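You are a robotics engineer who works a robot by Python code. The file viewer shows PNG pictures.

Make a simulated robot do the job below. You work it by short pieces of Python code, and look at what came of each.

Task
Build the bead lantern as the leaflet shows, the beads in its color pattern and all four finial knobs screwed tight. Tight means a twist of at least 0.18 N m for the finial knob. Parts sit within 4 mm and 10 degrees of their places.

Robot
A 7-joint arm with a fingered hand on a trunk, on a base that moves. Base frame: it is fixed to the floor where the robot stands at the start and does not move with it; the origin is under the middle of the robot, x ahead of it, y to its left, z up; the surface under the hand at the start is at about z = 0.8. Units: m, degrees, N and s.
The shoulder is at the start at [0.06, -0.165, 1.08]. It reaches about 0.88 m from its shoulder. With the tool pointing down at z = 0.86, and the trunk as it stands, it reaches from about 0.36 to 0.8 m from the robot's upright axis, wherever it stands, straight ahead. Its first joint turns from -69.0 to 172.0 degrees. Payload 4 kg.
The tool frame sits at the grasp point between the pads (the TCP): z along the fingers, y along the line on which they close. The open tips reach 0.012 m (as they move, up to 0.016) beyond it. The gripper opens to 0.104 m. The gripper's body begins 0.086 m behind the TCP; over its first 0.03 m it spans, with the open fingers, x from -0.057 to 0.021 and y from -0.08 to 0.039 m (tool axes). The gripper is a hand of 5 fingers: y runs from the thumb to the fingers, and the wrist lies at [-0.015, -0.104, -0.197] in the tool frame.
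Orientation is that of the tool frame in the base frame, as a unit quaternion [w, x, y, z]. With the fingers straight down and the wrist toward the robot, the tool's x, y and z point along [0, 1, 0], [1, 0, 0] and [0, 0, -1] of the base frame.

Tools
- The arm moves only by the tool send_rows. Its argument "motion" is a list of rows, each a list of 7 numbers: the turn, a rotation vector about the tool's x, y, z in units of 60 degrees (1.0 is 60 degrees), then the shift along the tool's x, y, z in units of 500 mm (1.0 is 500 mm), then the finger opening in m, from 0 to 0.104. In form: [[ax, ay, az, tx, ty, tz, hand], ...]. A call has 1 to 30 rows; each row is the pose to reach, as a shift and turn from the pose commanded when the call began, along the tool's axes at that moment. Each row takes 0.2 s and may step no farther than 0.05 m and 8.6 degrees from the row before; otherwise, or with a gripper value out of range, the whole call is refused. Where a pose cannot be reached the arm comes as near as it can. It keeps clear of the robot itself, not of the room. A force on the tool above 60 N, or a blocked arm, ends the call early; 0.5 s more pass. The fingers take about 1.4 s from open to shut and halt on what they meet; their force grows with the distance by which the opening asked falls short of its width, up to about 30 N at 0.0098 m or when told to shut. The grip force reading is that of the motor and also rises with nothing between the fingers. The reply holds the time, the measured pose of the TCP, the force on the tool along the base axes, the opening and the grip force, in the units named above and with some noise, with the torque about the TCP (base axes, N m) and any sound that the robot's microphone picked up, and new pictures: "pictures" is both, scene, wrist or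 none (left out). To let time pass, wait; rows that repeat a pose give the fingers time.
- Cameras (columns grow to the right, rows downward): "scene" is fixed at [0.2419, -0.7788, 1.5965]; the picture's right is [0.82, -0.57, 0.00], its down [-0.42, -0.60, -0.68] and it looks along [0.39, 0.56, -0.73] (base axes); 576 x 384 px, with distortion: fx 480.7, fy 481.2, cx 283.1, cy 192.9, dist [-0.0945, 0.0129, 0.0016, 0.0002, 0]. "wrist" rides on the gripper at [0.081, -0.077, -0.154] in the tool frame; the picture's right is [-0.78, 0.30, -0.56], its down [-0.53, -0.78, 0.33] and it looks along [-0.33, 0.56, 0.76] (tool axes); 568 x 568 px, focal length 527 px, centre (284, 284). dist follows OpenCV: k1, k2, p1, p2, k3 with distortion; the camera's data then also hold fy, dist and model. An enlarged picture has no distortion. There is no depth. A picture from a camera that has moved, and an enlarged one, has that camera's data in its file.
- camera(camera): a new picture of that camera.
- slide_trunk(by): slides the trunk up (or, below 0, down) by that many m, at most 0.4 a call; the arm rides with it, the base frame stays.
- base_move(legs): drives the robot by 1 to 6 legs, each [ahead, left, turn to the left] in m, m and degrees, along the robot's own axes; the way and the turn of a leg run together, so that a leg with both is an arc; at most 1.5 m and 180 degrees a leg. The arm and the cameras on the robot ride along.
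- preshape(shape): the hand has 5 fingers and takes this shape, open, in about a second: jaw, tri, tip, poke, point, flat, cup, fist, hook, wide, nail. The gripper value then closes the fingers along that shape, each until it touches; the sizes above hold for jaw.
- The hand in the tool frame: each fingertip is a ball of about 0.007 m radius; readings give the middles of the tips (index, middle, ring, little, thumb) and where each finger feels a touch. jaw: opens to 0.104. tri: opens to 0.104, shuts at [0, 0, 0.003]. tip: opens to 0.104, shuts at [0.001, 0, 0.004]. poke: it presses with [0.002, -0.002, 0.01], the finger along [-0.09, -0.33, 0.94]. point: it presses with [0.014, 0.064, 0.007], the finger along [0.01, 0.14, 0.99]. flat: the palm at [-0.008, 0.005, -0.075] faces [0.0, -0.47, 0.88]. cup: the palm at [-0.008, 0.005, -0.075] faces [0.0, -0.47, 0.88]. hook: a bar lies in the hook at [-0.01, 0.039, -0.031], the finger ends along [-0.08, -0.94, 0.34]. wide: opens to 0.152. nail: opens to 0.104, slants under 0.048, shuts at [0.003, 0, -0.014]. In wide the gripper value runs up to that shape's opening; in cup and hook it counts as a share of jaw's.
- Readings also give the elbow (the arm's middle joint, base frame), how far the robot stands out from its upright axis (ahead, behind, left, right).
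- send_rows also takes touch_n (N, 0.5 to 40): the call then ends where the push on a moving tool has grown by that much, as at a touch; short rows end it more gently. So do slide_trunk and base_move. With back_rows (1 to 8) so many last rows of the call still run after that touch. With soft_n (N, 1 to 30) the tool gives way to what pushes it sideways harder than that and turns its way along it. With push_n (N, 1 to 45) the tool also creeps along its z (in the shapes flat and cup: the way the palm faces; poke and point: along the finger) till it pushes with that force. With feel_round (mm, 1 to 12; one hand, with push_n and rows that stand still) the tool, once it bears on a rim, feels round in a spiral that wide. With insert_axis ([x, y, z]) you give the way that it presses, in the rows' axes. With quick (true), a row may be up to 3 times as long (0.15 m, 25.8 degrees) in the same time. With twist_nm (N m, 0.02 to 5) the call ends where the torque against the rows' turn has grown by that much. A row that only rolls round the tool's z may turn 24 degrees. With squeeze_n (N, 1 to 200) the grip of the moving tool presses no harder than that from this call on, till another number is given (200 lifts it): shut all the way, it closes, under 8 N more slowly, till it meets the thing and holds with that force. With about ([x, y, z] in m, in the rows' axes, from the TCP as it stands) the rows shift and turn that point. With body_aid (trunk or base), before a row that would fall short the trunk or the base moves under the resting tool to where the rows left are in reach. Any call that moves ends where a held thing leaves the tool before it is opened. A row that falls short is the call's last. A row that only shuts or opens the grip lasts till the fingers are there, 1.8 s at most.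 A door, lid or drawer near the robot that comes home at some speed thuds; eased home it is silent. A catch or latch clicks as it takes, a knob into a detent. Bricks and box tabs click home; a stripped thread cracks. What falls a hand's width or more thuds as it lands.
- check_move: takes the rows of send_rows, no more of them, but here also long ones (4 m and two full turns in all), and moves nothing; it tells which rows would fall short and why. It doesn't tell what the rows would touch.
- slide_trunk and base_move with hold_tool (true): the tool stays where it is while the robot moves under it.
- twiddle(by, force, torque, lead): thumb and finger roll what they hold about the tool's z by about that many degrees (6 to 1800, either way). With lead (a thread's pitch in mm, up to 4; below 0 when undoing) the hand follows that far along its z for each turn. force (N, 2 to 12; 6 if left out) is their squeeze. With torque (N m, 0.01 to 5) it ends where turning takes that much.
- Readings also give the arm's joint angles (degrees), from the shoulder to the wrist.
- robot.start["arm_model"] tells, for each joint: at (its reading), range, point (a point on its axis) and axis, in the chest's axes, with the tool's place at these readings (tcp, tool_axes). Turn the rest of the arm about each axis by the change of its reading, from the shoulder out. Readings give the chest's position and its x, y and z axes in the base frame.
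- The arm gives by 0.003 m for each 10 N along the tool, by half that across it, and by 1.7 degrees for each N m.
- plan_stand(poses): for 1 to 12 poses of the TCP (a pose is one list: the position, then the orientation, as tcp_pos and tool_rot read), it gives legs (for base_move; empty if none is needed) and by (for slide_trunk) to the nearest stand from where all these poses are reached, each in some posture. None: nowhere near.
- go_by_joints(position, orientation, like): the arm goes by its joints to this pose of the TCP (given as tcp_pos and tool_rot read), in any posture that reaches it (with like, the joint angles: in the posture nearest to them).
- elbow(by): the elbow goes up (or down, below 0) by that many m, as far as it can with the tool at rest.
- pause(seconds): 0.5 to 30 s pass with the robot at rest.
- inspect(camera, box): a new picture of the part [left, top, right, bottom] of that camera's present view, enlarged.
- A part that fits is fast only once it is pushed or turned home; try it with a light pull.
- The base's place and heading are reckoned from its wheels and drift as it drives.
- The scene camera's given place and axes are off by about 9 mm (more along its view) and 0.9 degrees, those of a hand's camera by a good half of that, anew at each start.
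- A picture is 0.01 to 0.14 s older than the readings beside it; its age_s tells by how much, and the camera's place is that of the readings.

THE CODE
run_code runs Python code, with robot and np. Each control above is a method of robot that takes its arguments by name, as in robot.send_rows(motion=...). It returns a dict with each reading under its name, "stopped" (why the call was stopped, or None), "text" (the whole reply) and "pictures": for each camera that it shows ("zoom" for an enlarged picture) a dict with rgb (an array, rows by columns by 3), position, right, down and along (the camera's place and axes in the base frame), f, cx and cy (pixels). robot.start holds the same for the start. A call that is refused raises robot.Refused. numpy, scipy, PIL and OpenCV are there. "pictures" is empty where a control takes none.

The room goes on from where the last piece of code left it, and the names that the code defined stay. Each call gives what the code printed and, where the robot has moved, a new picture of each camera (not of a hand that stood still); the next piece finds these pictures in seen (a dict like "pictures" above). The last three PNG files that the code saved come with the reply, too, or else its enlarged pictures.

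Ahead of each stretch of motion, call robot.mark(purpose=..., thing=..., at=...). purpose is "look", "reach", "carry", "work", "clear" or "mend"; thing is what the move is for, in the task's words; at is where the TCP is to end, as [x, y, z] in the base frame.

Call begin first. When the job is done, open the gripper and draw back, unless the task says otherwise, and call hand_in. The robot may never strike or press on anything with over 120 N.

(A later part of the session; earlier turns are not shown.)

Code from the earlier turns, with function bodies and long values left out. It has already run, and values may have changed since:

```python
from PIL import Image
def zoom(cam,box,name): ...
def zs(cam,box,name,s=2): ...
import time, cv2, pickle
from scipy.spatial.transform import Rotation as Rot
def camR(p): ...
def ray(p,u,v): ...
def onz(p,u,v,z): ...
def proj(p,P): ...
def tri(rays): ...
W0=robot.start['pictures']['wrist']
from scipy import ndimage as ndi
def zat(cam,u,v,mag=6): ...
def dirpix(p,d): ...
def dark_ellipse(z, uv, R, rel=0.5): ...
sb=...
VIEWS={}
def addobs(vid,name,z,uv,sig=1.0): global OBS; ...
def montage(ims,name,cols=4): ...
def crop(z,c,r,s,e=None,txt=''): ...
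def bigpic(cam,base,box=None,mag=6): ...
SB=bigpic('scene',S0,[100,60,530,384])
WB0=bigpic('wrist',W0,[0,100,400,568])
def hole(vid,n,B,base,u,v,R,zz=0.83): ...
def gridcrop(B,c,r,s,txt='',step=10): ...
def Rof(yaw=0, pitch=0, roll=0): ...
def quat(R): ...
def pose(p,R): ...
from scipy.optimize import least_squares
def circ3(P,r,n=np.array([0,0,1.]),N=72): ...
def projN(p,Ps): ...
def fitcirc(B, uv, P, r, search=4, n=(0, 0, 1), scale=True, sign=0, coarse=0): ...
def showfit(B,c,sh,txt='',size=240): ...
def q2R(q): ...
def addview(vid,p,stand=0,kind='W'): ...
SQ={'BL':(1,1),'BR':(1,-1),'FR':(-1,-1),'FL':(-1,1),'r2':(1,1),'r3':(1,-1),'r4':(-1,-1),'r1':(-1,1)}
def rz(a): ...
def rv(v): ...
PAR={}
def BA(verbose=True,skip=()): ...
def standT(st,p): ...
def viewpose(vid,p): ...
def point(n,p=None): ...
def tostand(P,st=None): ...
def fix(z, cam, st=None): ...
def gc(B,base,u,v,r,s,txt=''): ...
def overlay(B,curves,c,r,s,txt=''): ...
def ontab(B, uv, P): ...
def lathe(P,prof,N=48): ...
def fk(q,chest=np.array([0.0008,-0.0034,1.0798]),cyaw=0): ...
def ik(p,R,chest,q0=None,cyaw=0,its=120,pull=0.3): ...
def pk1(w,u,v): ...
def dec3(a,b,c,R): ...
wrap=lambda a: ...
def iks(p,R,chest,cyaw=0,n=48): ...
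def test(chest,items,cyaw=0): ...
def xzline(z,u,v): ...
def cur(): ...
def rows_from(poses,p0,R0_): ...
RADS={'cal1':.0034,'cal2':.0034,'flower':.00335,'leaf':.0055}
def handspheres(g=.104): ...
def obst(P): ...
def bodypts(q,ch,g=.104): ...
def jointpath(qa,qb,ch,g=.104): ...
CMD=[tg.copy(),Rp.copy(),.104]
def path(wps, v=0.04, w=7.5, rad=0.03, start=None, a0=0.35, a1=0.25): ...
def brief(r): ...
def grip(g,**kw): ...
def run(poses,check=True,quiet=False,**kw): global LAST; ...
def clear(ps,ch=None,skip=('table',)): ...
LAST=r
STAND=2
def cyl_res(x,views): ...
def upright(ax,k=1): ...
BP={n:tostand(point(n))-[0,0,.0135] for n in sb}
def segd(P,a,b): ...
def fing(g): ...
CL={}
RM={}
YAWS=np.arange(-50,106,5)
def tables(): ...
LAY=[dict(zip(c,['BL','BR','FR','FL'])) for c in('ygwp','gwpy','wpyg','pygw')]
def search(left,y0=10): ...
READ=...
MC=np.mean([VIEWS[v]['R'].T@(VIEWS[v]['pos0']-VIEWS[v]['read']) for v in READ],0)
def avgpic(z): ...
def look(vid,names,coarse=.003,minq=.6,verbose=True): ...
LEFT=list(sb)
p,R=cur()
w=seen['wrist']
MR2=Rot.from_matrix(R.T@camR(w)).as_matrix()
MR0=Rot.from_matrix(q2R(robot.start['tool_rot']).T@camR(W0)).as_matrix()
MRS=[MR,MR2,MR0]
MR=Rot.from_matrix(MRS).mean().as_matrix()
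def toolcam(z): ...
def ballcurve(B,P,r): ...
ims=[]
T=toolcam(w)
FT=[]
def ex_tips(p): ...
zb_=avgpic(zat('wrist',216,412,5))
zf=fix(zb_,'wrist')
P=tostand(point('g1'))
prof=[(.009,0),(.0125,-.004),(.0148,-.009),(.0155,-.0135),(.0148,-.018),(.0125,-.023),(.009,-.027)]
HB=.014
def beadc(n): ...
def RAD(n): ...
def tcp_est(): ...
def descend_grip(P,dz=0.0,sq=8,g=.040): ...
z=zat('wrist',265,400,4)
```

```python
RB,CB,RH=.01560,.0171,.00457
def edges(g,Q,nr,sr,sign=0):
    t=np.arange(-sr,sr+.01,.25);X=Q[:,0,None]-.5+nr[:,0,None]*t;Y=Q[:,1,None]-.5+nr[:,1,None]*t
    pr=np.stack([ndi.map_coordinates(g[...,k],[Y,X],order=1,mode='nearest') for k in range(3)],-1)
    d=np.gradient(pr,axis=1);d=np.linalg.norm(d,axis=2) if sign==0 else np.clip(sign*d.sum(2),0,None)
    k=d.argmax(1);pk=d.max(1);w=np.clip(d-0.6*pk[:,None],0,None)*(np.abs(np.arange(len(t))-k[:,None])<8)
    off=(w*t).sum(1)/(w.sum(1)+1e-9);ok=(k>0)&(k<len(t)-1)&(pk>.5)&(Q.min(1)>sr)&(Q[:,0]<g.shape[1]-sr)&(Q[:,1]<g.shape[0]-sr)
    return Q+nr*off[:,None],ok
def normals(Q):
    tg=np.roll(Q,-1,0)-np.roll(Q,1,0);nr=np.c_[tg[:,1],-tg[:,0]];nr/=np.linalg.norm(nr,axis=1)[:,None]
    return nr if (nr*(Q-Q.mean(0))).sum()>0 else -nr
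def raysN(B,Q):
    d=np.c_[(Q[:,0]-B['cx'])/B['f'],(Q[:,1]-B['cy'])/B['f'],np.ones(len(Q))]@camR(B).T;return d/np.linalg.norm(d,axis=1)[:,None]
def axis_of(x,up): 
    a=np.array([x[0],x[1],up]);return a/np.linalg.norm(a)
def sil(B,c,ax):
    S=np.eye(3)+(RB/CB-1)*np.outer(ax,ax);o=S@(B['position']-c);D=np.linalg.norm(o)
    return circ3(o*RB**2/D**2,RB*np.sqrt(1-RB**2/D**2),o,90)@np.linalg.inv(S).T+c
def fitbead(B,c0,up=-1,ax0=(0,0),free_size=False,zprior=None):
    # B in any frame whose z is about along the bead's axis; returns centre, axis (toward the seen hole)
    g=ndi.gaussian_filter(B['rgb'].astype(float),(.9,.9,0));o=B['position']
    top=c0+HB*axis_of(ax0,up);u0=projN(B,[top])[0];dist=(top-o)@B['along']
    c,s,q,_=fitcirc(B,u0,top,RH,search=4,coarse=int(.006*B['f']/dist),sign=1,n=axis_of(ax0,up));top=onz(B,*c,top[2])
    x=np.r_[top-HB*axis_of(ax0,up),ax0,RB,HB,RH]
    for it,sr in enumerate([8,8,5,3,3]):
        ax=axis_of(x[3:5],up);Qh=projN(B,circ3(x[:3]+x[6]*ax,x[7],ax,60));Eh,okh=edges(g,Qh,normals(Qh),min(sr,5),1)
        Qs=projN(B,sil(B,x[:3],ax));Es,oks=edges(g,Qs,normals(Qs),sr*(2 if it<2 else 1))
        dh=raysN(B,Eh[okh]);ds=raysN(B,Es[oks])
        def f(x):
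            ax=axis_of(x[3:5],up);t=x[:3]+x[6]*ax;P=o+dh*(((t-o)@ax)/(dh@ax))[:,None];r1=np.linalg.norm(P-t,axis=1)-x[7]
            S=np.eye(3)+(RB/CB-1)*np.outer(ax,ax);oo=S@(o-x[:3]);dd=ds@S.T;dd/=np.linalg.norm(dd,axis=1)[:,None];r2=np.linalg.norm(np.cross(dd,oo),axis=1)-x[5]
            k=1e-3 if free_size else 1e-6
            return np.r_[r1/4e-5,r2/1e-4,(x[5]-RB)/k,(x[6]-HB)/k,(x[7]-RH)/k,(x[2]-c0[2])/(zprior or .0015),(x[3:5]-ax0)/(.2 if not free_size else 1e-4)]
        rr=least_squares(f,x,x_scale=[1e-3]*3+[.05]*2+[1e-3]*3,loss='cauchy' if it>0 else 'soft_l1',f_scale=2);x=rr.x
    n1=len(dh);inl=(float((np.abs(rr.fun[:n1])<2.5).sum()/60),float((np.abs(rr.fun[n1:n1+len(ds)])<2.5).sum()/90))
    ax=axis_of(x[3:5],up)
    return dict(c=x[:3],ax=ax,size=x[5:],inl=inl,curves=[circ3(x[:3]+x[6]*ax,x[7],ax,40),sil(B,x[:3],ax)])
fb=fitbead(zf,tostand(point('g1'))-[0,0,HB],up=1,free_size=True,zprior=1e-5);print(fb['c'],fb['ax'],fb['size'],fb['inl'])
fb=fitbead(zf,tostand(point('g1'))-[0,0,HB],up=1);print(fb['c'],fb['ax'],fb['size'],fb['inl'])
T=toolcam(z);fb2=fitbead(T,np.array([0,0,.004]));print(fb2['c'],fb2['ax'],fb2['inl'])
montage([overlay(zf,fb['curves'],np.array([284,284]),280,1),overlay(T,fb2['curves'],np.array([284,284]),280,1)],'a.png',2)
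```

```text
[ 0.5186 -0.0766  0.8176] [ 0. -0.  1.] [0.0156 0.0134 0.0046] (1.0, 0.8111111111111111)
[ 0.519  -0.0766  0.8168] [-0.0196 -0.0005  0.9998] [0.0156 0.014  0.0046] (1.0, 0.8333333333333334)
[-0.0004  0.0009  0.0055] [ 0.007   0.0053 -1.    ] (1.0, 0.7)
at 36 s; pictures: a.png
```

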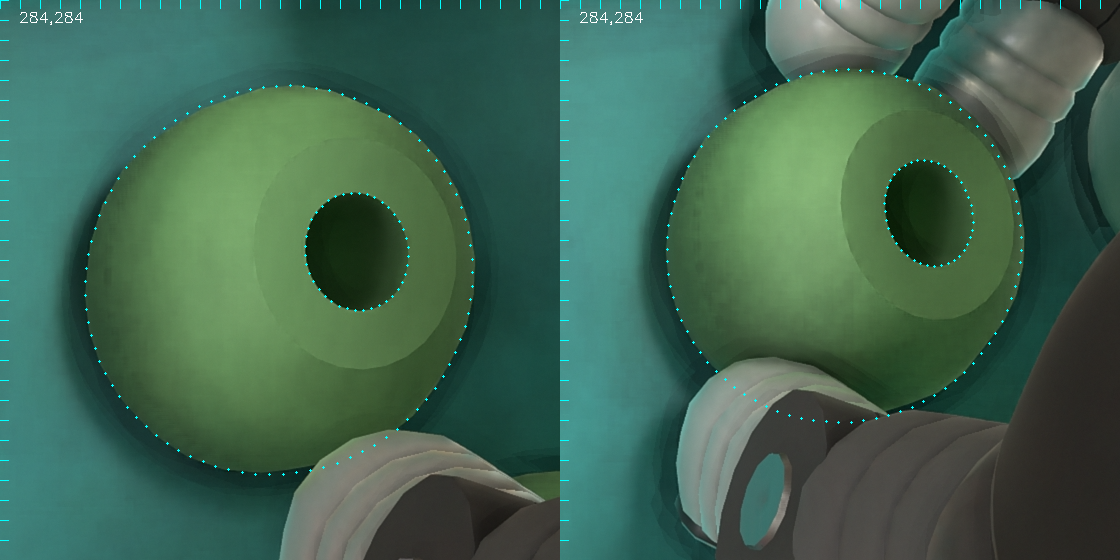

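```python
fb=fitbead(zf,tostand(point('g1'))-[0,0,HB],up=1,free_size=True,zprior=1e-5);print(fb['size']*1000);RB,HB,RH=fb['size']
HB=.0135
fb2=fitbead(T,np.array([0,0,.004]));print(fb2['c'],fb2['ax'],fb2['inl'])
STACK={'BL':[],'BR':[],'FR':[],'FL':[]}
_obst=obst
def obst(P):
    out=_obst(P);dd=[np.ones(len(P))]
    for n,s in STACK.items():
        if s:
            t=point(n);dd.append(np.hypot(np.clip(np.linalg.norm(P[:,:2]-t[:2],axis=1)-.0156,0,None),np.clip(P[:,2]-PAR['base'][4]-.027*len(s),0,None)))
    out['stack']=np.min(dd,0);return out
def clear(ps,skip=('table','wall'),held=0):
    out={};M,b=standT(STAND,PAR)
    full=[tuple(CMD)]+list(ps)
    for (pa,Ra,ga),(pb,Rb,gb) in zip(full[:-1],full[1:]):
        for t in(.33,.67,1):
            p=pa+(pb-pa)*t;hs,hr=handspheres(max(gb,.03))
            if held: hs=np.r_[hs,[[0,0,.005]]];hr=np.r_[hr,held]
            for k,d in obst((p+hs@Rb.T)@M.T+b).items():
                if k not in skip: out[k]=min(out.get(k,9),round(float((d-hr).min()),3))
    return out
YP=15
def yaw_of(R): return np.degrees(np.arctan2(R[1,1],R[0,1]))
def carry(post,yaw=None,hz=.043):
    yaw=YP if yaw is None else yaw
    p,R=CMD[0].copy(),CMD[1];tip=tostand(point(post));H=tip+[0,0,hz];y0=yaw_of(R)
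    d=H[:2]-p[:2];L=np.linalg.norm(d);u=d/L
    for k in(.6,.45,.3,.15,.05):
        t=max(min(k,(-.30-p[1])/d[1]*k/.6*.8),0.02)
        ps=path([(p+[0,0,.035],R,0),(np.r_[p[:2]+d*t,H[2]+.004],Rof(y0+(yaw-y0)*(.25+.5*t)),0),(H,Rof(yaw),0)],v=.045,rad=[.02,.08])
        c=clear(ps,held=.0165)
        if min(c['posts'],c['stack'])>.015:break
    print('carry',len(ps),c,k)
    return ps
robot.mark(purpose='carry',thing='green bead',at=(tostand(point('BR'))-[0,0,.05]).tolist())
r=run(carry('BR'));print(np.array(r['tcp_pos'])-CMD[0])
z=zat('wrist',255,400,4);T=toolcam(z);fb2=fitbead(T,np.array([0,0,.005]));print(fb2['c'],fb2['ax'],fb2['inl'])
IMS=[];o=look('P0',['BR','flower','leaf','cal2'],coarse=.002);montage(IMS,'b.png',4)
Image.fromarray(overlay(T,fb2['curves'],np.array([284,284]),280,1.5)).save('a.png')
```

```text
[15.5644 13.3645  4.5824]
[0.     0.0005 0.0045] [-0.0036  0.0113 -0.9999] (1.0, 0.7777777777777778)
carry 13 {'leaflet': 0.125, 'posts': 0.018, 'candle': 0.067, 'stack': 0.945} 0.6
t 39.7 tcp [0.5297, -0.4434, 0.9944] F [-0.4, 0.6, -0.2] M [0.03, -0.04, 0.02] w 0.021 gf 6.7 q [97.9, 71.3, -81.0, 84.0, 92.5, -69.6, -2.5] stopped: None
    touch: [[0.0062, 0.0145, 0.0046], [-0.007, 0.0156, 0.0036], -, -, [0.0015, -0.0141, 0.0037]]
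    joints allow a turn about the tool's z of: [160.0, -80.0]
[-0.001   0.0009 -0.0004]
[-0.0003  0.0009  0.005 ] [-0.0047  0.0009 -1.    ] (1.0, 0.8333333333333334)
BR off mm [-0.95 -0.57] s 1.006 q 0.96 True
flower off mm [-0.65 -0.47] s 0.997 q 1.00 True
leaf off mm [2.46 0.21] s 1.005 q 0.31 False
cal2 off mm [ 0.71 -0.49] s 0.963 q 1.00 True
at 40 s; pictures: scene, wrist, b.png, a.png
```

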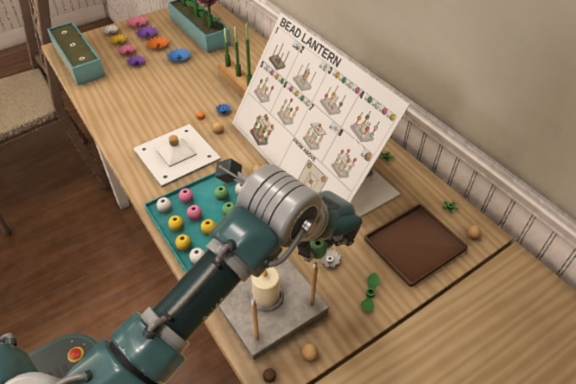

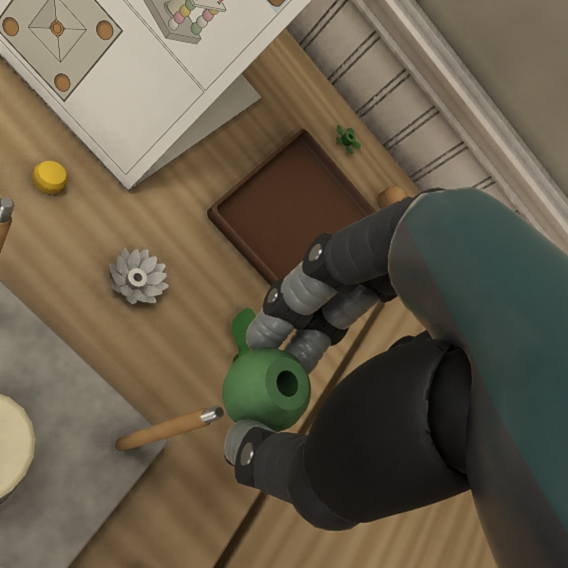

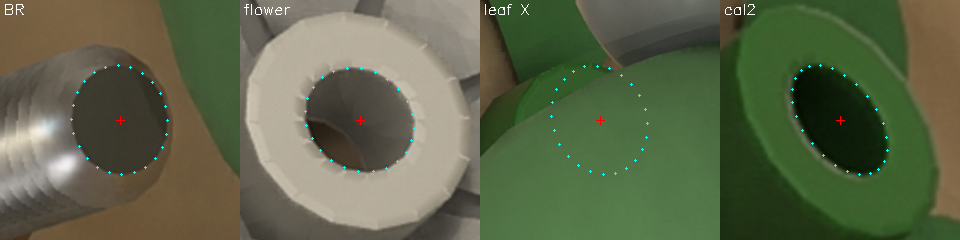

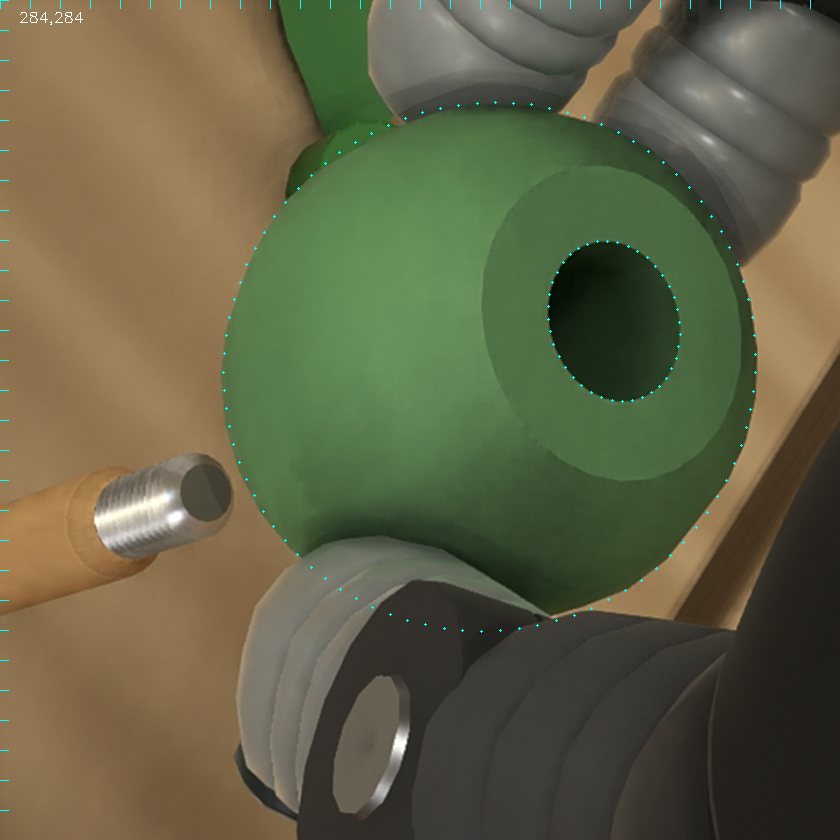

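```python
def align(fb,tip):
    p,R=tcp_est();c=p+R@fb['c'];ax=R@fb['ax'];bot=c-HB*ax
    return p,R,c,ax,tip[:2]-(bot[:2]+c[:2])/2
p,R,c,ax,d=align(fb2,o['BR']);print(c,ax,d)
zs2=fix(zat('scene',317,255),'scene');Image.fromarray(overlay(zs2,[sil(zs2,c,ax),circ3(o['BR'],.002,N=12)],np.array([288,192]),130,4)).save('a.png')
def thread(fb,tip,layer,tn=6):
    p,R,c,ax,d=align(fb,tip);Rn=upright(ax)@CMD[1] if np.hypot(*ax[:2])>.015 else CMD[1]
    base=CMD[0]+np.r_[d,0]-(Rn-CMD[1])@fb['c']
    seat=PAR['base'][4]+.0135+.027*layer;zc=max(tip[2]-.066,seat+.0015)
    ps=[(base-[0,0,.01],Rn,0)]
    n=int(np.ceil((c[2]-.01-zc)/.045))
    ps+=[(base-[0,0,.01+(c[2]-.01-zc)*(i+1)/n],Rn,0) for i in range(n)]
    r=run(ps,touch_n=tn);print('bead centre now',np.array(r['tcp_pos'])+q2R(r['tool_rot'])@fb['c']-tip,'wanted dz',zc-tip[2]);return r
robot.mark(purpose='carry',thing='green bead',at=(o['BR']-[0,0,.061]).tolist())
r=thread(fb2,o['BR'],0)
```

```text
[ 0.5313 -0.4434  0.9893] [ 0.0047 -0.0089  0.9999] [-0.0014 -0.0016]
OFF by [0.0005 0.0029 0.0002]
t 44.3 tcp [0.5298, -0.443, 0.8915] F [-0.7, 0.1, 0.5] M [-0.04, 0.02, 0.0] w 0.0209 gf 7.0 q [88.3, 73.9, -86.2, 87.2, 91.0, -55.1, -2.7] stopped: None
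    touch: [[0.0059, 0.0145, 0.004], [-0.0072, 0.0138, 0.0038], -, -, [0.0, -0.0137, 0.0039]]
    joints allow a turn about the tool's z of: [180.0, -90.0]
bead centre now [ 0.0009  0.0019 -0.0653] wanted dz -0.06600000000000006
at 44 s; pictures: scene, wrist, a.png
```

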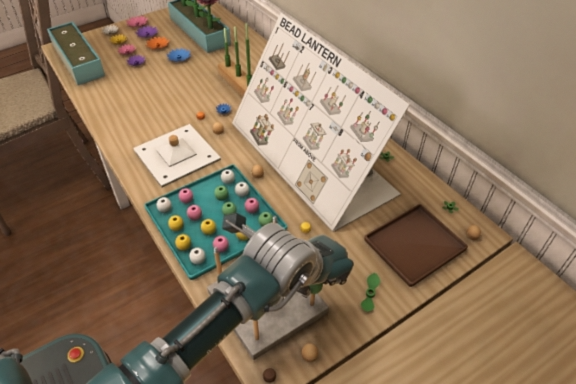

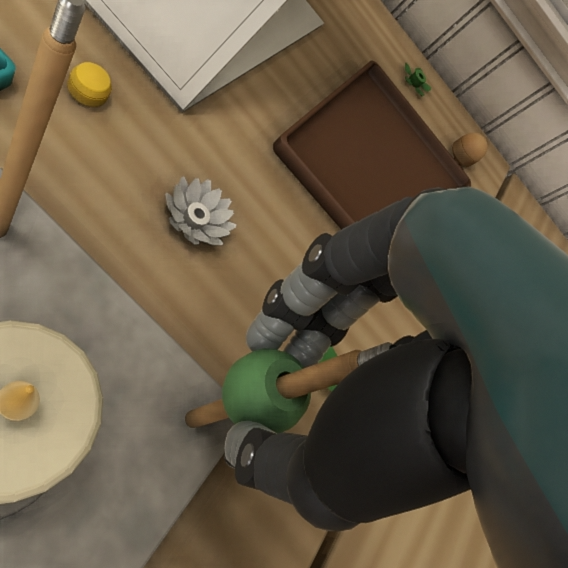

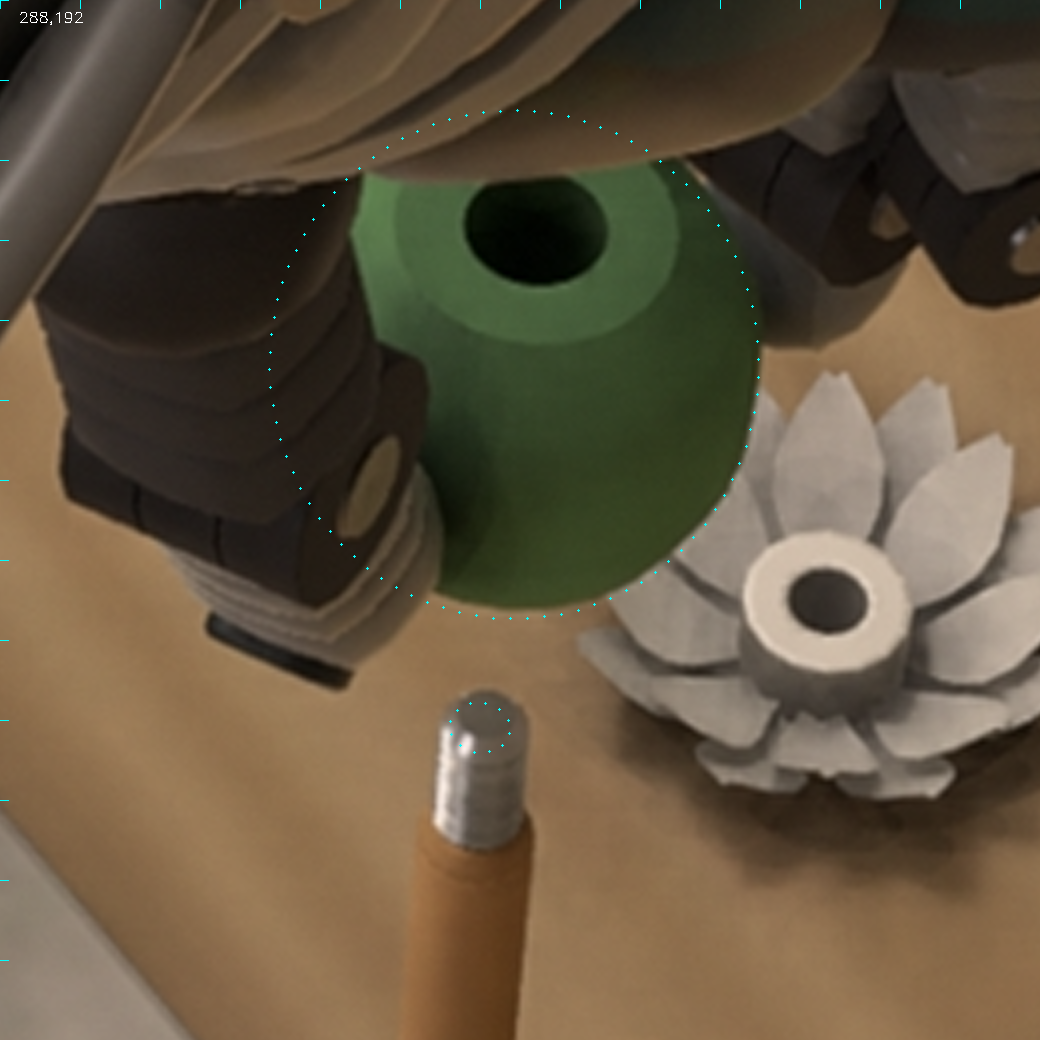

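```python
BA(False);LEFT.remove('g1')
SF=fix(SB,'scene',0);WF=fix(WB0,'wrist')
cC=dirpix(WB0,ray(W0,140,316));ims=[]
for zz in(.811,.8145):
    RIMw=np.array([onz(SF,*uv,zz) for uv in[(263,867.3),(799.7,626.7),(1120.7,995.3),(541,1302)]])
    ims.append(overlay(WF,[np.linspace(RIMw[i],RIMw[(i+1)%4],150) for i in range(4)],cC,100,3,str(zz)))
montage(ims,'a.png',2)
```

```text
at 44 s; pictures: a.png
```

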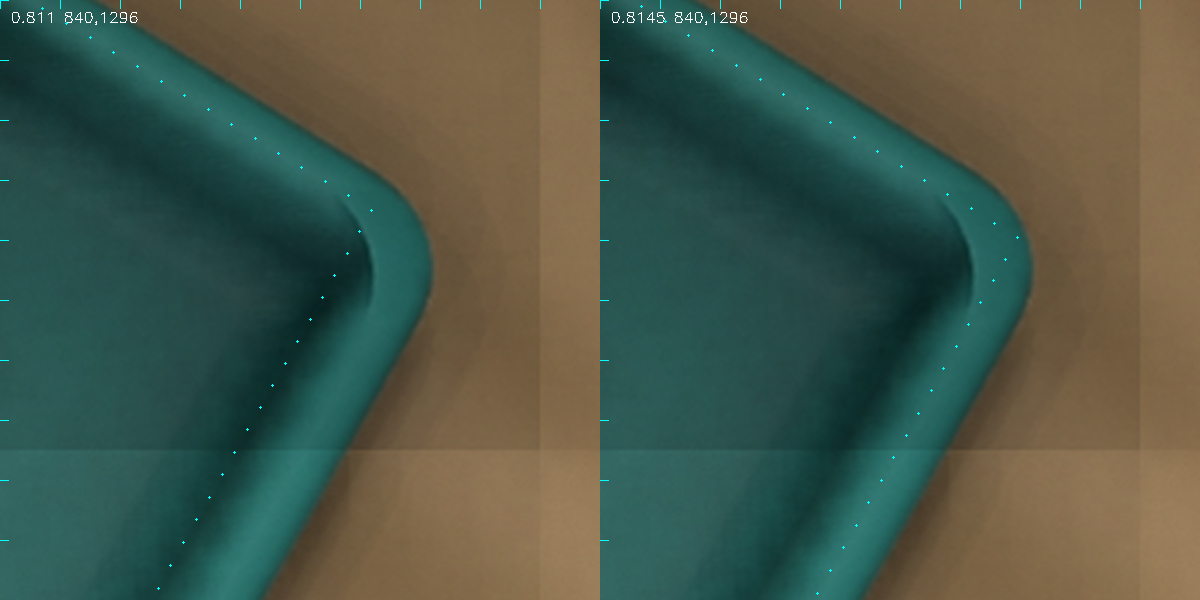

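```python
RIM=np.array([tostand(q) for q in RIMw]);print(RIM)
GO=.038
def fing(g):
    h=g/2+.007
    return np.array([[.009,h,.0037],[-.009,h,.0037],[.0,-h-.0015,.0037],[.009,h+.011,-.013],[-.009,h+.011,-.013],[.0,-h-.012,-.013],[.009,h+.005,-.004],[-.009,h+.005,-.004],[.0,-h-.006,-.004]]),np.array([.007]*3+[.0095]*3+[.0078]*3)
def rimd(P):
    Pz=P.copy();Pz[:,2]=RIM[0,2]
    d=np.min([segd(Pz,RIM[i],RIM[(i+1)%4]) for i in range(4)],0)
    return np.hypot(np.clip(d-.002,0,None),np.clip(P[:,2]-RIM[0,2],0,None))
def tables():
    global BP
    BP={n:beadc(n) for n in LEFT}
    for n in BP:
        for y in YAWS:
            f,rad=fing(GO);P=BP[n]+[0,0,.0045]+f@Rof(y).T
            CL[n,y]={m:(np.linalg.norm(P-BP[m],axis=1)-rad-.0156).min() for m in BP if m!=n}
            hs,hr=handspheres(GO);pc=(obst(BP[n]+[.004,0,0]+hs@Rof(y).T)['posts']-hr).min()
            RM[n,y]=((rimd(P)-rad).min(),pc,RM[n,y][2])
tables()
def search(left):
    beam=[(0,tuple(),frozenset(left))]
    for k in range(16-len(left),16):
        nb={};L=k//4
        for c,pl,rem in beam:
            for n in rem:
                if sum(m[0]==n[0] for m in rem)!=4-L:continue
                best=None
                for y in YAWS:
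                    rim,pc,mg=RM[n,y]
                    if pc<.018 or mg<14:continue
                    cl=min([CL[n,y][m] for m in rem if m!=n]+[.02])
                    kk=(max(0,.006-cl)*1000)**2*2+(max(0,.004-rim)*1000)**2*1.5+(abs(y-15)/20)**1.5+max(0,22-mg)*.15
                    if best is None or kk<best[0]:best=(kk,y,cl)
                if best is None:continue
                key=rem-{n};cand=(c+best[0],pl+((n,int(best[1]),round(float(best[2])*1000,1),LAY[L][n[0]]),),key)
                if key not in nb or cand[0]<nb[key][0]:nb[key]=cand
        beam=sorted(nb.values(),key=lambda t:t[0])[:700]
    return beam[0]
c,PLAN,_=search(LEFT);print(c)
for x in PLAN:print(x,np.round(np.array(RM[x[0],x[1]])*[1000,1000,1],1))
```

```text
[[ 0.3825 -0.0447  0.8145]
 [ 0.6027 -0.0464  0.8145]
 [ 0.6003 -0.2658  0.8145]
 [ 0.3804 -0.2638  0.8145]]
154.99262695587996
('y3', -10, 5.6, 'BL') [39.7 95.6 23.7]
('p1', 25, 5.2, 'FL') [  3.4 148.9  28.9]
('w2', 0, 13.4, 'FR') [ -1.3 187.2  47.3]
('w3', 105, 4.0, 'BR') [ 9.6 72.4 31.5]
('g2', 15, 17.3, 'BL') [ 25.5 127.4  40.8]
('p2', 45, 7.1, 'FR') [43.9 73.1 30.9]
('y1', 40, 13.1, 'FL') [ 3.8 91.2 20.2]
('p3', 60, 6.6, 'BR') [ 3.4 21.  58.8]
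('g4', -50, 20.0, 'FL') [-1.8 42.2 29.3]
('y4', -30, 6.5, 'FR') [ 3.4 34.8 30.6]
('w1', -40, 20.0, 'BL') [  2.9 193.1  22.2]
('g3', 15, 20.0, 'FR') [33.4 80.1 37.7]
('p4', -30, 6.7, 'BL') [ 3.6 47.1 24.8]
('w4', 35, 10.6, 'FL') [ 1.5 19.7 20.9]
('y2', 65, 20.0, 'BR') [ 4.1 24.5 27.9]
at 44 s; pictures: none, as the robot has not moved
```

```python
OPT=[(.039,.0003,0),(.037,.0012,1.5),(.035,.002,5)]
MG={k:v[2] for k,v in RM.items()}
def tables():
    global BP,CL,RM
    BP={n:beadc(n) for n in LEFT};CL={};RM={}
    for n in BP:
        for y in YAWS:
            hs,hr=handspheres(GO);pc=(obst(BP[n]+[.004,0,0]+hs@Rof(y).T)['posts']-hr).min()
            for i,(g,dz,_) in enumerate(OPT):
                f,rad=fing(g);P=BP[n]+[0,0,.0037+dz]+f@Rof(y).T
                CL[n,y,i]={m:(np.linalg.norm(P-BP[m],axis=1)-rad-.0156).min() for m in BP if m!=n}
                RM[n,y,i]=((rimd(P)-rad).min(),pc,MG[n,y])
tables()
def search(left):
    beam=[(0,tuple(),frozenset(left))]
    base={}
    for n in left:
        base[n]=[]
        for y in YAWS:
            for i in range(3):
                rim,pc,mg=RM[n,y,i]
                if pc<.018 or mg<14:continue
                base[n].append(((max(0,.003-rim)*1000)**2*2+(abs(y-15)/20)**1.5+max(0,22-mg)*.15+OPT[i][2],y,i,{m:v for m,v in CL[n,y,i].items() if v<.02}))
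        base[n].sort(key=lambda t:t[0])
    for k in range(16-len(left),16):
        nb={};L=k//4
        for c,pl,rem in beam:
            for n in rem:
                if sum(m[0]==n[0] for m in rem)!=4-L:continue
                best=None
                for k0,y,i,cls in base[n]:
                    if best and k0>best[0]:break
                    cl=min([v for m,v in cls.items() if m in rem]+[.02]);kk=k0+(max(0,.006-cl)*1000)**2*2
                    if best is None or kk<best[0]:best=(kk,y,cl,i)
                if best is None:continue
                key=rem-{n};cand=(c+best[0],pl+((n,int(best[1]),best[3],LAY[L][n[0]],round(float(best[2])*1000,1)),),key)
                if key not in nb or cand[0]<nb[key][0]:nb[key]=cand
        beam=sorted(nb.values(),key=lambda t:t[0])[:1000]
    return beam[0]
c,PLAN,_=search(LEFT);print(c)
for x in PLAN:print(x,np.round(np.array(RM[x[:3]])*[1000,1000,1],1))
```

```text
95.44512384210043
('y3', -15, 0, 'BL', 6.8) [39.7 95.4 24. ]
('p1', 25, 1, 'FL', 5.6) [  3.8 148.9  28.9]
('w2', 0, 2, 'FR', 14.0) [  0.6 187.2  47.3]
('w3', 105, 2, 'BR', 5.3) [10.4 72.4 31.5]
('g4', -50, 2, 'BL', 9.0) [-0.2 42.2 29.3]
('p2', 45, 0, 'FR', 6.9) [43.4 73.1 30.9]
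('y1', 40, 0, 'FL', 12.8) [ 3.3 91.2 20.2]
('g2', 15, 0, 'FL', 20.0) [ 24.8 127.4  40.8]
('y4', -30, 0, 'FR', 6.2) [ 3.  34.8 30.6]
('p4', -30, 0, 'BR', 6.3) [ 3.2 47.1 24.8]
('w4', 35, 1, 'BL', 10.6) [ 2.1 19.7 20.9]
('p3', 60, 0, 'BL', 20.0) [ 3.  21.  58.8]
('g3', 15, 0, 'FR', 20.0) [32.7 80.1 37.7]
('y2', 65, 0, 'BR', 20.0) [ 3.7 24.5 27.9]
('w1', -40, 0, 'FL', 20.0) [  2.4 193.1  22.2]
at 44 s; pictures: none, as the robot has not moved
```

```python
PLAN=list(PLAN);NV=[1]
def togo(H,Rh,g,first_open=True,top=.982):
    p,R=CMD[0].copy(),CMD[1];y0=yaw_of(R);y1=yaw_of(Rh);d=H[:2]-p[:2]
    for k in(.45,.55,.65,.75,.85,.95):
        ps=path([(np.r_[p[:2],top],R,g),(np.r_[p[:2]+d*k,top+.004],Rof(y0+(y1-y0)*(.15+.6*k)),g),(H+[0,0,.02],Rof(y0+(y1-y0)*.97),g),(H,Rh,g)],v=.045,rad=[.018,.08,.015],start=(p,R,g))
        c=clear(ps[3:] if 0 else ps)
        c2=[x for x in ps if np.linalg.norm(x[0][:2]-p[:2])>.06]
        save=list(CMD);CMD[:]=list(c2[0]);c2=clear(c2);CMD[:]=save
        if min(c2['posts'],c2['stack'])>.017:break
    print('go',len(ps),c,c2,k)
    if min(c['posts'],c2['stack'])<.007: raise RuntimeError('path too near')
    return ([(p,R,g)] if first_open else [])+ps
NAME={'y':'yellow bead','g':'green bead','w':'white bead','p':'pink bead'}
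def go_bead(prev):
    n,yaw,i,post,_=PLAN[0];g=OPT[i][0];H=beadc(n)+[0,0,.040]
    ps=togo(H,Rof(yaw),g);t=robot.check_move(motion=rows_from(ps[:30],CMD[0],CMD[1]))['text']
    if 'would fall short' in t: raise RuntimeError(t)
    robot.mark(purpose='reach',thing=NAME[n[0]],at=(beadc(n)+[0,0,.004]).tolist())
    r=run(ps,check=False)
    return r
def see_bead():
    global IMS
    n=PLAN[0][0];IMS=[];NV[0]+=1;o=look('B%d'%NV[0],[n]+[m for m in LEFT if m!=n and np.linalg.norm(point(m)-point(n))<.075][:3],coarse=.003)
    if n not in o: raise RuntimeError('bead not where expected')
    return o[n]-[0,0,HB]
STACK['BR'].append('g');r=go_bead('g');P=see_bead();montage(IMS,'a.png',4)
zs('scene',[215,210,345,350],'b.png',1)
```

```text
go 13 {'leaflet': 0.177, 'posts': 0.001, 'candle': 0.039, 'stack': 0.034} {'leaflet': 0.184, 'posts': 0.017, 'candle': 0.058, 'stack': 0.135} 0.95
Traceback (most recent call last):
  File "code59", line 27, in <module>
    STACK['BR'].append('g');r=go_bead('g');P=see_bead();montage(IMS,'a.png',4)
                              ~~~~~~~^^^^^
  File "code59", line 17, in go_bead
    ps=togo(H,Rof(yaw),g);t=robot.check_move(motion=rows_from(ps[:30],CMD[0],CMD[1]))['text']
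  File "code59", line 12, in togo
    if min(c['posts'],c2['stack'])<.007: raise RuntimeError('path too near')
                                         ^^^^^^^^^^^^^^^^^^^^^^^^^^^^^^^^^^^
RuntimeError: path too near
at 44 s; pictures: none, as the robot has not moved
```

```python
def clear_from(ps,**kw):
    save=list(CMD);CMD[:]=list(ps[0]);c=clear(ps,**kw);CMD[:]=save;return c
def togo(H,Rh,g,first_open=True,top=.982):
    p,R=CMD[0].copy(),CMD[1];y0=yaw_of(R);y1=yaw_of(Rh);d=H[:2]-p[:2]
    fin=clear_from([(H,Rh,g)]);need=min(.015,fin['posts']-.003)
    for k in(.4,.5,.6,.7,.8,.9,.97):
        ps=path([(np.r_[p[:2],top],R,g),(np.r_[p[:2]+d*k,top+.004],Rof(y0+(y1-y0)*(.15+.6*k)),g),(H+[0,0,.02],Rof(y0+(y1-y0)*.97),g),(H,Rh,g)],v=.045,rad=[.02,.08,.015],start=(p,R,g))
        i=next(j for j,x in enumerate(ps) if np.linalg.norm(x[0][:2]-p[:2])>.002)
        c=clear_from(ps[max(i-1,0):]);j=next(j for j,x in enumerate(ps) if np.linalg.norm(x[0][:2]-p[:2])>.05);c2=clear_from(ps[j:])
        if min(c2['posts'],c2['stack'])>need:break
    print('go',len(ps),c,c2,k)
    if min(c['posts'],c2['stack'])<.007: raise RuntimeError('path too near')
    return ([(p,R,g)] if first_open else [])+ps
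r=go_bead('g');P=see_bead();montage(IMS,'a.png',4)
zs('scene',[215,210,345,350],'b.png',1)
```

```text
go 12 {'leaflet': 0.184, 'posts': 0.013, 'candle': 0.044, 'stack': 0.075} {'leaflet': 0.184, 'posts': 0.016, 'candle': 0.058, 'stack': 0.123} 0.7
t 48.3 tcp [0.4654, -0.1796, 0.8574] F [-0.3, -0.6, 0.0] M [0.0, 0.01, -0.02] w 0.0385 gf 0.1 q [91.6, 49.7, -95.6, 121.4, 51.5, -84.5, 89.4] stopped: None
    joints allow a turn about the tool's z of: [90.0, -240.0]
y3 off mm [ 0.62 -0.02] s 1.000 q 1.00 True
y1 off mm [0.46 0.06] s 0.999 q 1.00 True
p2 off mm [0.51 0.07] s 0.999 q 1.00 True
at 48 s; pictures: scene, wrist, a.png, b.png
```

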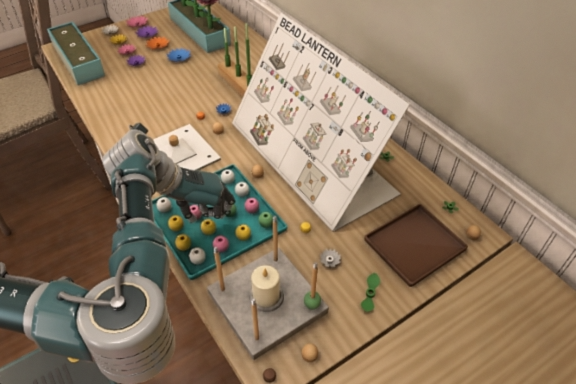

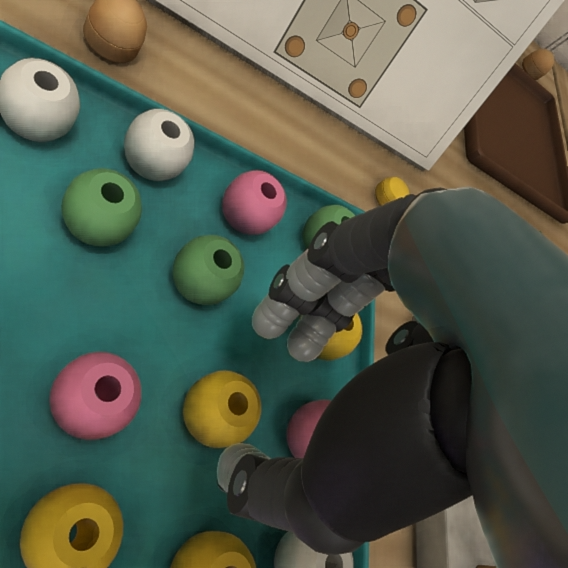

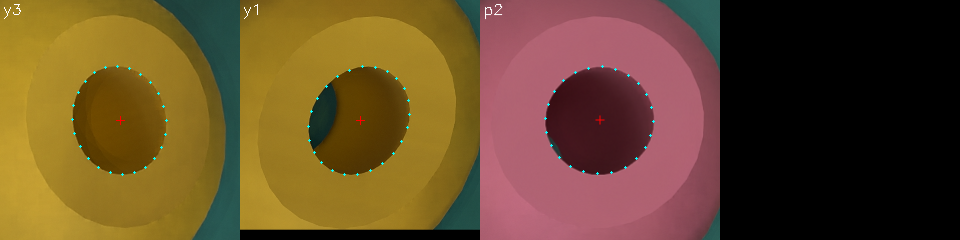

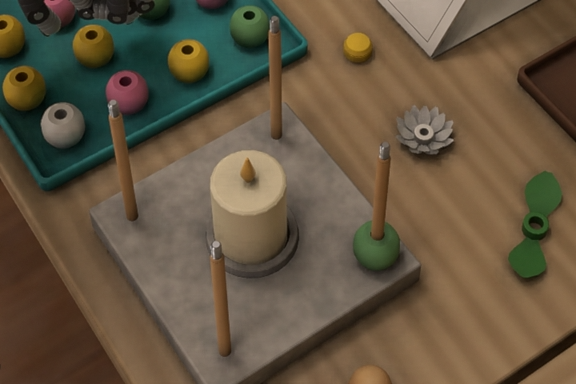

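```python
def short(r): print('  t',r['clock'],'tcp',r['tcp_pos'],'F',r['ft_force'],'w',r['grip_width'],'gf',r['gripper_force'],'q',np.round(r['joint angles']).astype(int).tolist(),[l for l in r['text'].split('\n') if l.startswith(('touch','sound','heard')) or 'sound' in l or 'thud' in l or 'click' in l],r['stopped'] or '')
def pick(P):
    n,yaw,i,post,_=PLAN[0];g,dz,_=OPT[i]
    p,R=tcp_est();err=p-CMD[0];G=P+[0,0,.0037+dz]+CMD[1]@[0,.0005,0]-np.r_[err[:2]*.7,err[2]*.5]
    r=run([(np.r_[G[:2],CMD[0][2]-.012],CMD[1],g),(G,CMD[1],g)],touch_n=4,quiet=True);short(r)
    if r['stopped']: raise RuntimeError('touch on the way down')
    r=grip(0.0,squeeze_n=8,quiet=True);short(r)
    if not .017<r['grip_width']<.027: raise RuntimeError('odd grip')
def place():
    global IMS,FB,TIP
    n,yaw,i,post,_=PLAN[0];layer=len(STACK[post]);assert LAY[layer][n[0]]==post
    robot.mark(purpose='carry',thing=NAME[n[0]],at=(tostand(point(post))-[0,0,.06 if layer<3 else .028]).tolist())
    r=run(carry(post),quiet=True);short(r)
    if r['stopped']: raise RuntimeError('carry stopped')
    z=zat('wrist',255,400,4);T=toolcam(z);FB=fitbead(T,np.array([0,0,.005]));print('  bead',FB['c']*1000,np.degrees(FB['ax'][:2]),np.round(FB['inl'],2))
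    IMS=[cv2.resize(overlay(T,FB['curves'],np.array([284,284]),280,1),(240,240))];NV[0]+=1;o=look('P%d'%NV[0],[post],coarse=.002,minq=.55)
    montage(IMS,'a.png',2)
    if FB['inl'][0]<.7 or FB['inl'][1]<.4 or np.hypot(*FB['ax'][:2])>.15: raise RuntimeError('bead fit doubtful')
    if post not in o: raise RuntimeError('tip not found')
    TIP=o[post];print('  shift',align(FB,TIP)[4]*1000)
    r=thread(FB,TIP,layer)
    if r['stopped']: raise RuntimeError('thread stopped')
    done()
def done():
    n,yaw,i,post,_=PLAN.pop(0);STACK[post].append(n[0]);LEFT.remove(n);print(STACK)
def thread(fb,tip,layer,tn=6):
    p,R,c,ax,d=align(fb,tip);Rn=upright(ax)@CMD[1] if np.hypot(*ax[:2])>.02 else CMD[1]
    base=CMD[0]+np.r_[d,0]-(Rn-CMD[1])@fb['c']
    seat=PAR['base'][4]+.0135+.027*layer;zc=max(tip[2]-.066,seat+.002)
    ps=[(base-[0,0,.01],Rn,0)]
    n=int(np.ceil((c[2]-.01-zc)/.045))
    ps+=[(base-[0,0,.01+(c[2]-.01-zc)*(i+1)/n],Rn,0) for i in range(n)]
    r=run(ps,touch_n=tn,quiet=True);short(r);print('  bead centre - tip',(np.array(r['tcp_pos'])+q2R(r['tool_rot'])@fb['c']-tip)*1000,'wanted dz %.1f'%((zc-tip[2])*1000));return r
pick(P);place()
```

```text
OFF by [0.0017 0.0012 0.0008]
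  t 50.1 tcp [0.467, -0.1797, 0.8232] F [0.9, -0.1, -0.1] w 0.0385 gf 0.0 q [87, 50, -97, 120, 46, -82, 91] [] 
OFF by [ 0.0023  0.0001 -0.0018]
  t 51.3 tcp [0.4676, -0.1808, 0.8206] F [0.1, -0.6, 0.6] w 0.0246 gf 8.2 q [87, 50, -97, 120, 46, -82, 91] ['touch: [[0.0072, 0.012, 0.0043], [-0.0068, 0.0121, 0.0034], -, -, [-0.0001, -0.0156, 0.0026]]'] 
carry 9 {'leaflet': 0.183, 'posts': 0.018, 'candle': 0.079, 'stack': 0.155} 0.6
  t 53.5 tcp [0.5301, -0.3276, 0.9944] F [-0.3, 0.1, -0.4] w 0.0238 gf 7.6 q [97, 65, -81, 98, 84, -70, 18] ['touch: [[0.0067, 0.0123, 0.0036], [-0.0067, 0.0121, 0.0041], -, -, [-0.0009, -0.0154, 0.0029]]'] 
  bead [ 0.1518 -1.4088  3.2813] [-0.2831 -0.993 ] [1.   0.81]
BL off mm [ 0.1 -0.3] s 0.997 q 0.62 True
  shift [ 1.6611 -2.6578]
OFF by [-0.0013  0.0032  0.0001]
  t 58.2 tcp [0.5312, -0.3279, 0.8894] F [0.1, -0.7, 0.0] w 0.0243 gf 7.7 q [86, 67, -84, 100, 76, -59, 20] ['touch: [[0.0062, 0.0119, 0.0035], [-0.0069, 0.0134, 0.0038], -, -, [0.0002, -0.0163, 0.0033]]'] 
  bead centre - tip [ -1.1473   0.6478 -65.6377] wanted dz -66.0
{'BL': ['y'], 'BR': ['g'], 'FR': [], 'FL': []}
at 58 s; pictures: scene, wrist, a.png
```

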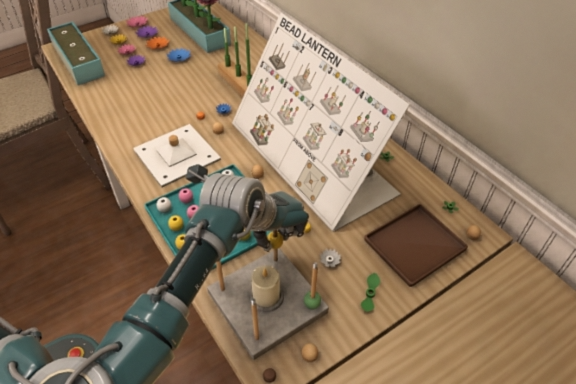

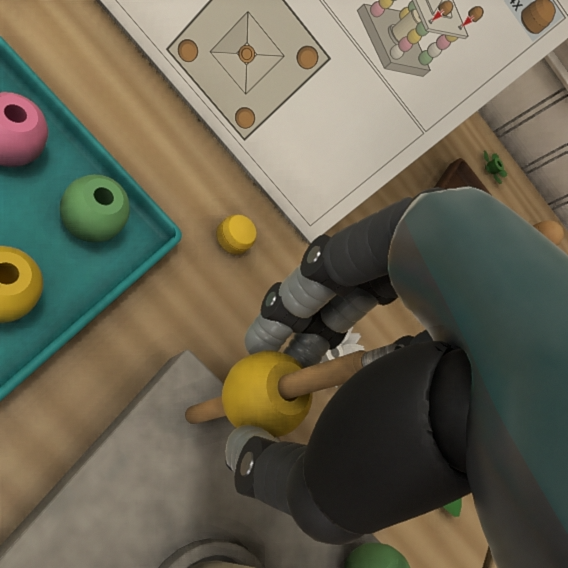

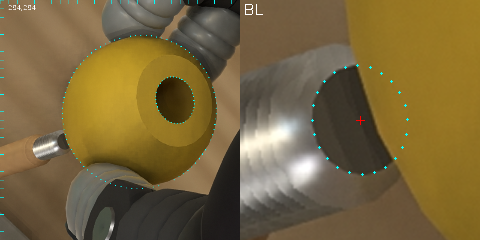

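```python
_carry=carry
def carry(post,yaw=None,hz=.047): return _carry(post,yaw,hz)
def go_bead(prev=None):
    n,yaw,i,post,_=PLAN[0];g=OPT[i][0];H=beadc(n)+[0,0,.040]
    ps=togo(H,Rof(yaw),g);t=robot.check_move(motion=rows_from(ps[:30],CMD[0],CMD[1]))['text']
    if 'would fall short' in t: raise RuntimeError(t)
    robot.mark(purpose='reach',thing=NAME[n[0]],at=(beadc(n)+[0,0,.004]).tolist())
    r=run(ps,check=False,quiet=True);short(r)
    if r['stopped']: raise RuntimeError('stopped')
    return r
def cycle():
    global P
    go_bead();zs('scene',[190,200,350,360],'b.png',1);P=see_bead()
    if np.linalg.norm(P-beadc(PLAN[0][0]))>.0025: raise RuntimeError('bead moved')
    pick(P);place()
cycle()
```

```text
go 12 {'leaflet': 0.155, 'posts': 0.011, 'candle': 0.03, 'stack': 0.07} {'leaflet': 0.185, 'posts': 0.068, 'candle': 0.113, 'stack': 0.132} 0.4
OFF by [0.0003 0.0027 0.0005]
  t 62.2 tcp [0.4668, -0.0734, 0.8586] F [0.2, 0.3, 0.4] w 0.036 gf 0.0 q [86, 43, -89, 117, 56, -66, 55] [] 
p1 off mm [0.91 0.57] s 1.003 q 0.99 True
w1 off mm [0.34 0.46] s 1.006 q 1.00 True
p2 off mm [-3.47  1.37] s 1.014 q 0.29 False
OFF by [ 0.0017  0.0007 -0.0025]
  t 64.0 tcp [0.4688, -0.0773, 0.8202] F [0.2, 0.1, -0.6] w 0.036 gf 0.0 q [82, 43, -91, 116, 52, -63, 56] [] 
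OFF by [ 0.0018  0.0004 -0.0029]
  t 65.2 tcp [0.4689, -0.0776, 0.8198] F [0.2, 0.2, -0.3] w 0.0255 gf 6.2 q [82, 43, -91, 116, 52, -63, 56] ['touch: [[0.0061, 0.0143, 0.0033], [-0.0061, 0.0137, 0.0043], -, -, [0.0008, -0.0145, 0.002]]'] 
carry 10 {'leaflet': 0.178, 'posts': 0.022, 'candle': 0.082, 'stack': 0.154} 0.6
OFF by [ 0.0023  0.0007 -0.0029]
  t 67.7 tcp [0.417, -0.3272, 0.9959] F [0.9, -0.4, -0.2] w 0.0239 gf 7.6 q [94, 81, -74, 120, 85, -74, 25] ['touch: [[0.0061, 0.0138, 0.0042], [-0.0058, 0.0136, 0.0039], -, -, [0.0004, -0.0152, 0.003]]'] 
  bead [ 0.9819 -0.5231  3.5525] [1.654  1.2217] [1.   0.81]
FL off mm [ 0.36 -0.33] s 0.995 q 0.93 True
  shift [-1.2492 -1.2921]
OFF by [0.0022 0.0005 0.0002]
  t 72.5 tcp [0.4156, -0.3289, 0.8921] F [1.5, -2.5, 1.9] w 0.0241 gf 8.0 q [81, 86, -81, 124, 74, -55, 28] ['touch: [[0.0059, 0.0125, 0.0035], [-0.0062, 0.0136, 0.0044], -, -, [-0.0003, -0.015, 0.0029]]'] 
  bead centre - tip [ -0.1965   0.3165 -63.2133] wanted dz -66.0
{'BL': ['y'], 'BR': ['g'], 'FR': [], 'FL': ['p']}
at 72 s; pictures: scene, wrist, b.png, a.png
```

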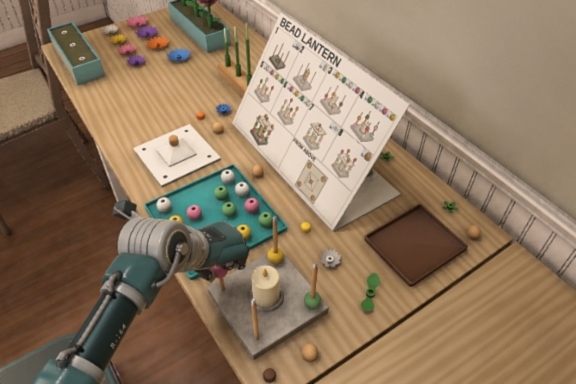

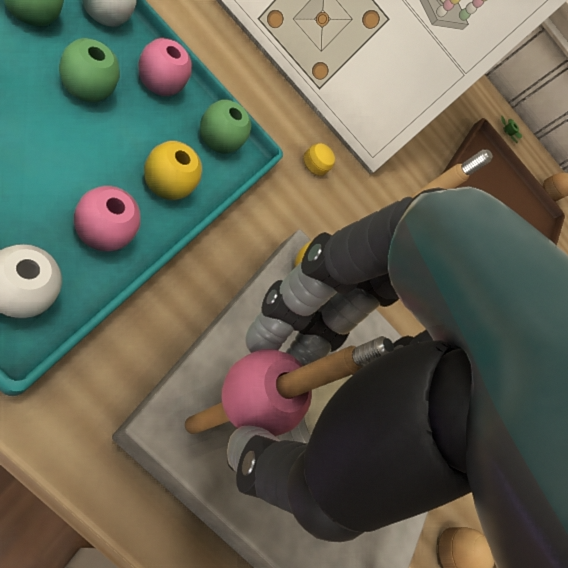

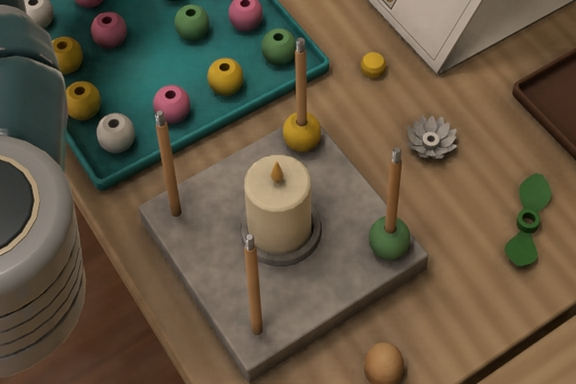

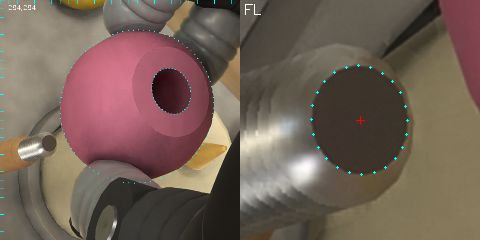

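```python
cycle()
```

```text
go 12 {'leaflet': 0.091, 'posts': 0.011, 'candle': 0.035, 'stack': 0.075} {'leaflet': 0.091, 'posts': 0.035, 'candle': 0.09, 'stack': 0.122} 0.4
OFF by [ 0.0028  0.0008 -0.0004]
  t 76.9 tcp [0.5734, -0.0767, 0.8577] F [-0.1, -0.1, -0.2] w 0.0361 gf 0.1 q [82, 30, -86, 94, 49, -75, 68] [] 
w2 off mm [-0.75  0.91] s 1.004 q 1.00 True
g2 off mm [-0.69  0.96] s 1.003 q 1.00 True
w3 off mm [-2.73  2.7 ] s 0.994 q 0.38 False
OFF by [0.0012 0.0006 0.0015]
  t 78.9 tcp [0.5692, -0.0774, 0.8251] F [-0.2, 0.1, -0.6] w 0.0361 gf 0.0 q [79, 30, -87, 94, 46, -73, 69] [] 
OFF by [0.0014 0.0002 0.0015]
  t 80.0 tcp [0.5694, -0.0778, 0.8251] F [-0.4, -0.3, 0.3] w 0.0253 gf 5.3 q [79, 30, -87, 94, 46, -73, 69] ['touch: [[0.006, 0.0139, 0.0039], [-0.007, 0.0137, 0.004], -, -, [0.0006, -0.014, 0.0036]]'] 
carry 13 {'leaflet': 0.084, 'posts': 0.022, 'candle': 0.065, 'stack': 0.131} 0.6
  t 83.2 tcp [0.4148, -0.4425, 0.9978] F [-0.2, 0.0, 0.1] w 0.0243 gf 7.4 q [86, 90, -69, 108, 94, -70, 3] ['touch: [[0.006, 0.0138, 0.004], [-0.0072, 0.0138, 0.0046], -, -, [0.0, -0.014, 0.0026]]'] 
  bead [-0.182   0.1354  6.7705] [-2.2218 -0.5172] [1.   0.74]
FR off mm [ 0.73 -0.42] s 0.994 q 0.97 True
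  shift [-0.57   -1.7851]
OFF by [0.0001 0.0023 0.0003]
  t 87.8 tcp [0.4137, -0.4432, 0.8945] F [0.7, 0.3, 0.7] w 0.0225 gf 7.7 q [76, 93, -77, 111, 86, -52, 4] ['touch: [[0.0065, 0.0127, 0.0038], [-0.0078, 0.0138, 0.0048], -, -, [0.0003, -0.0139, 0.0027]]'] 
  bead centre - tip [ -1.025    0.8515 -64.04  ] wanted dz -66.0
{'BL': ['y'], 'BR': ['g'], 'FR': ['w'], 'FL': ['p']}
at 88 s; pictures: scene, wrist, b.png, a.png
```

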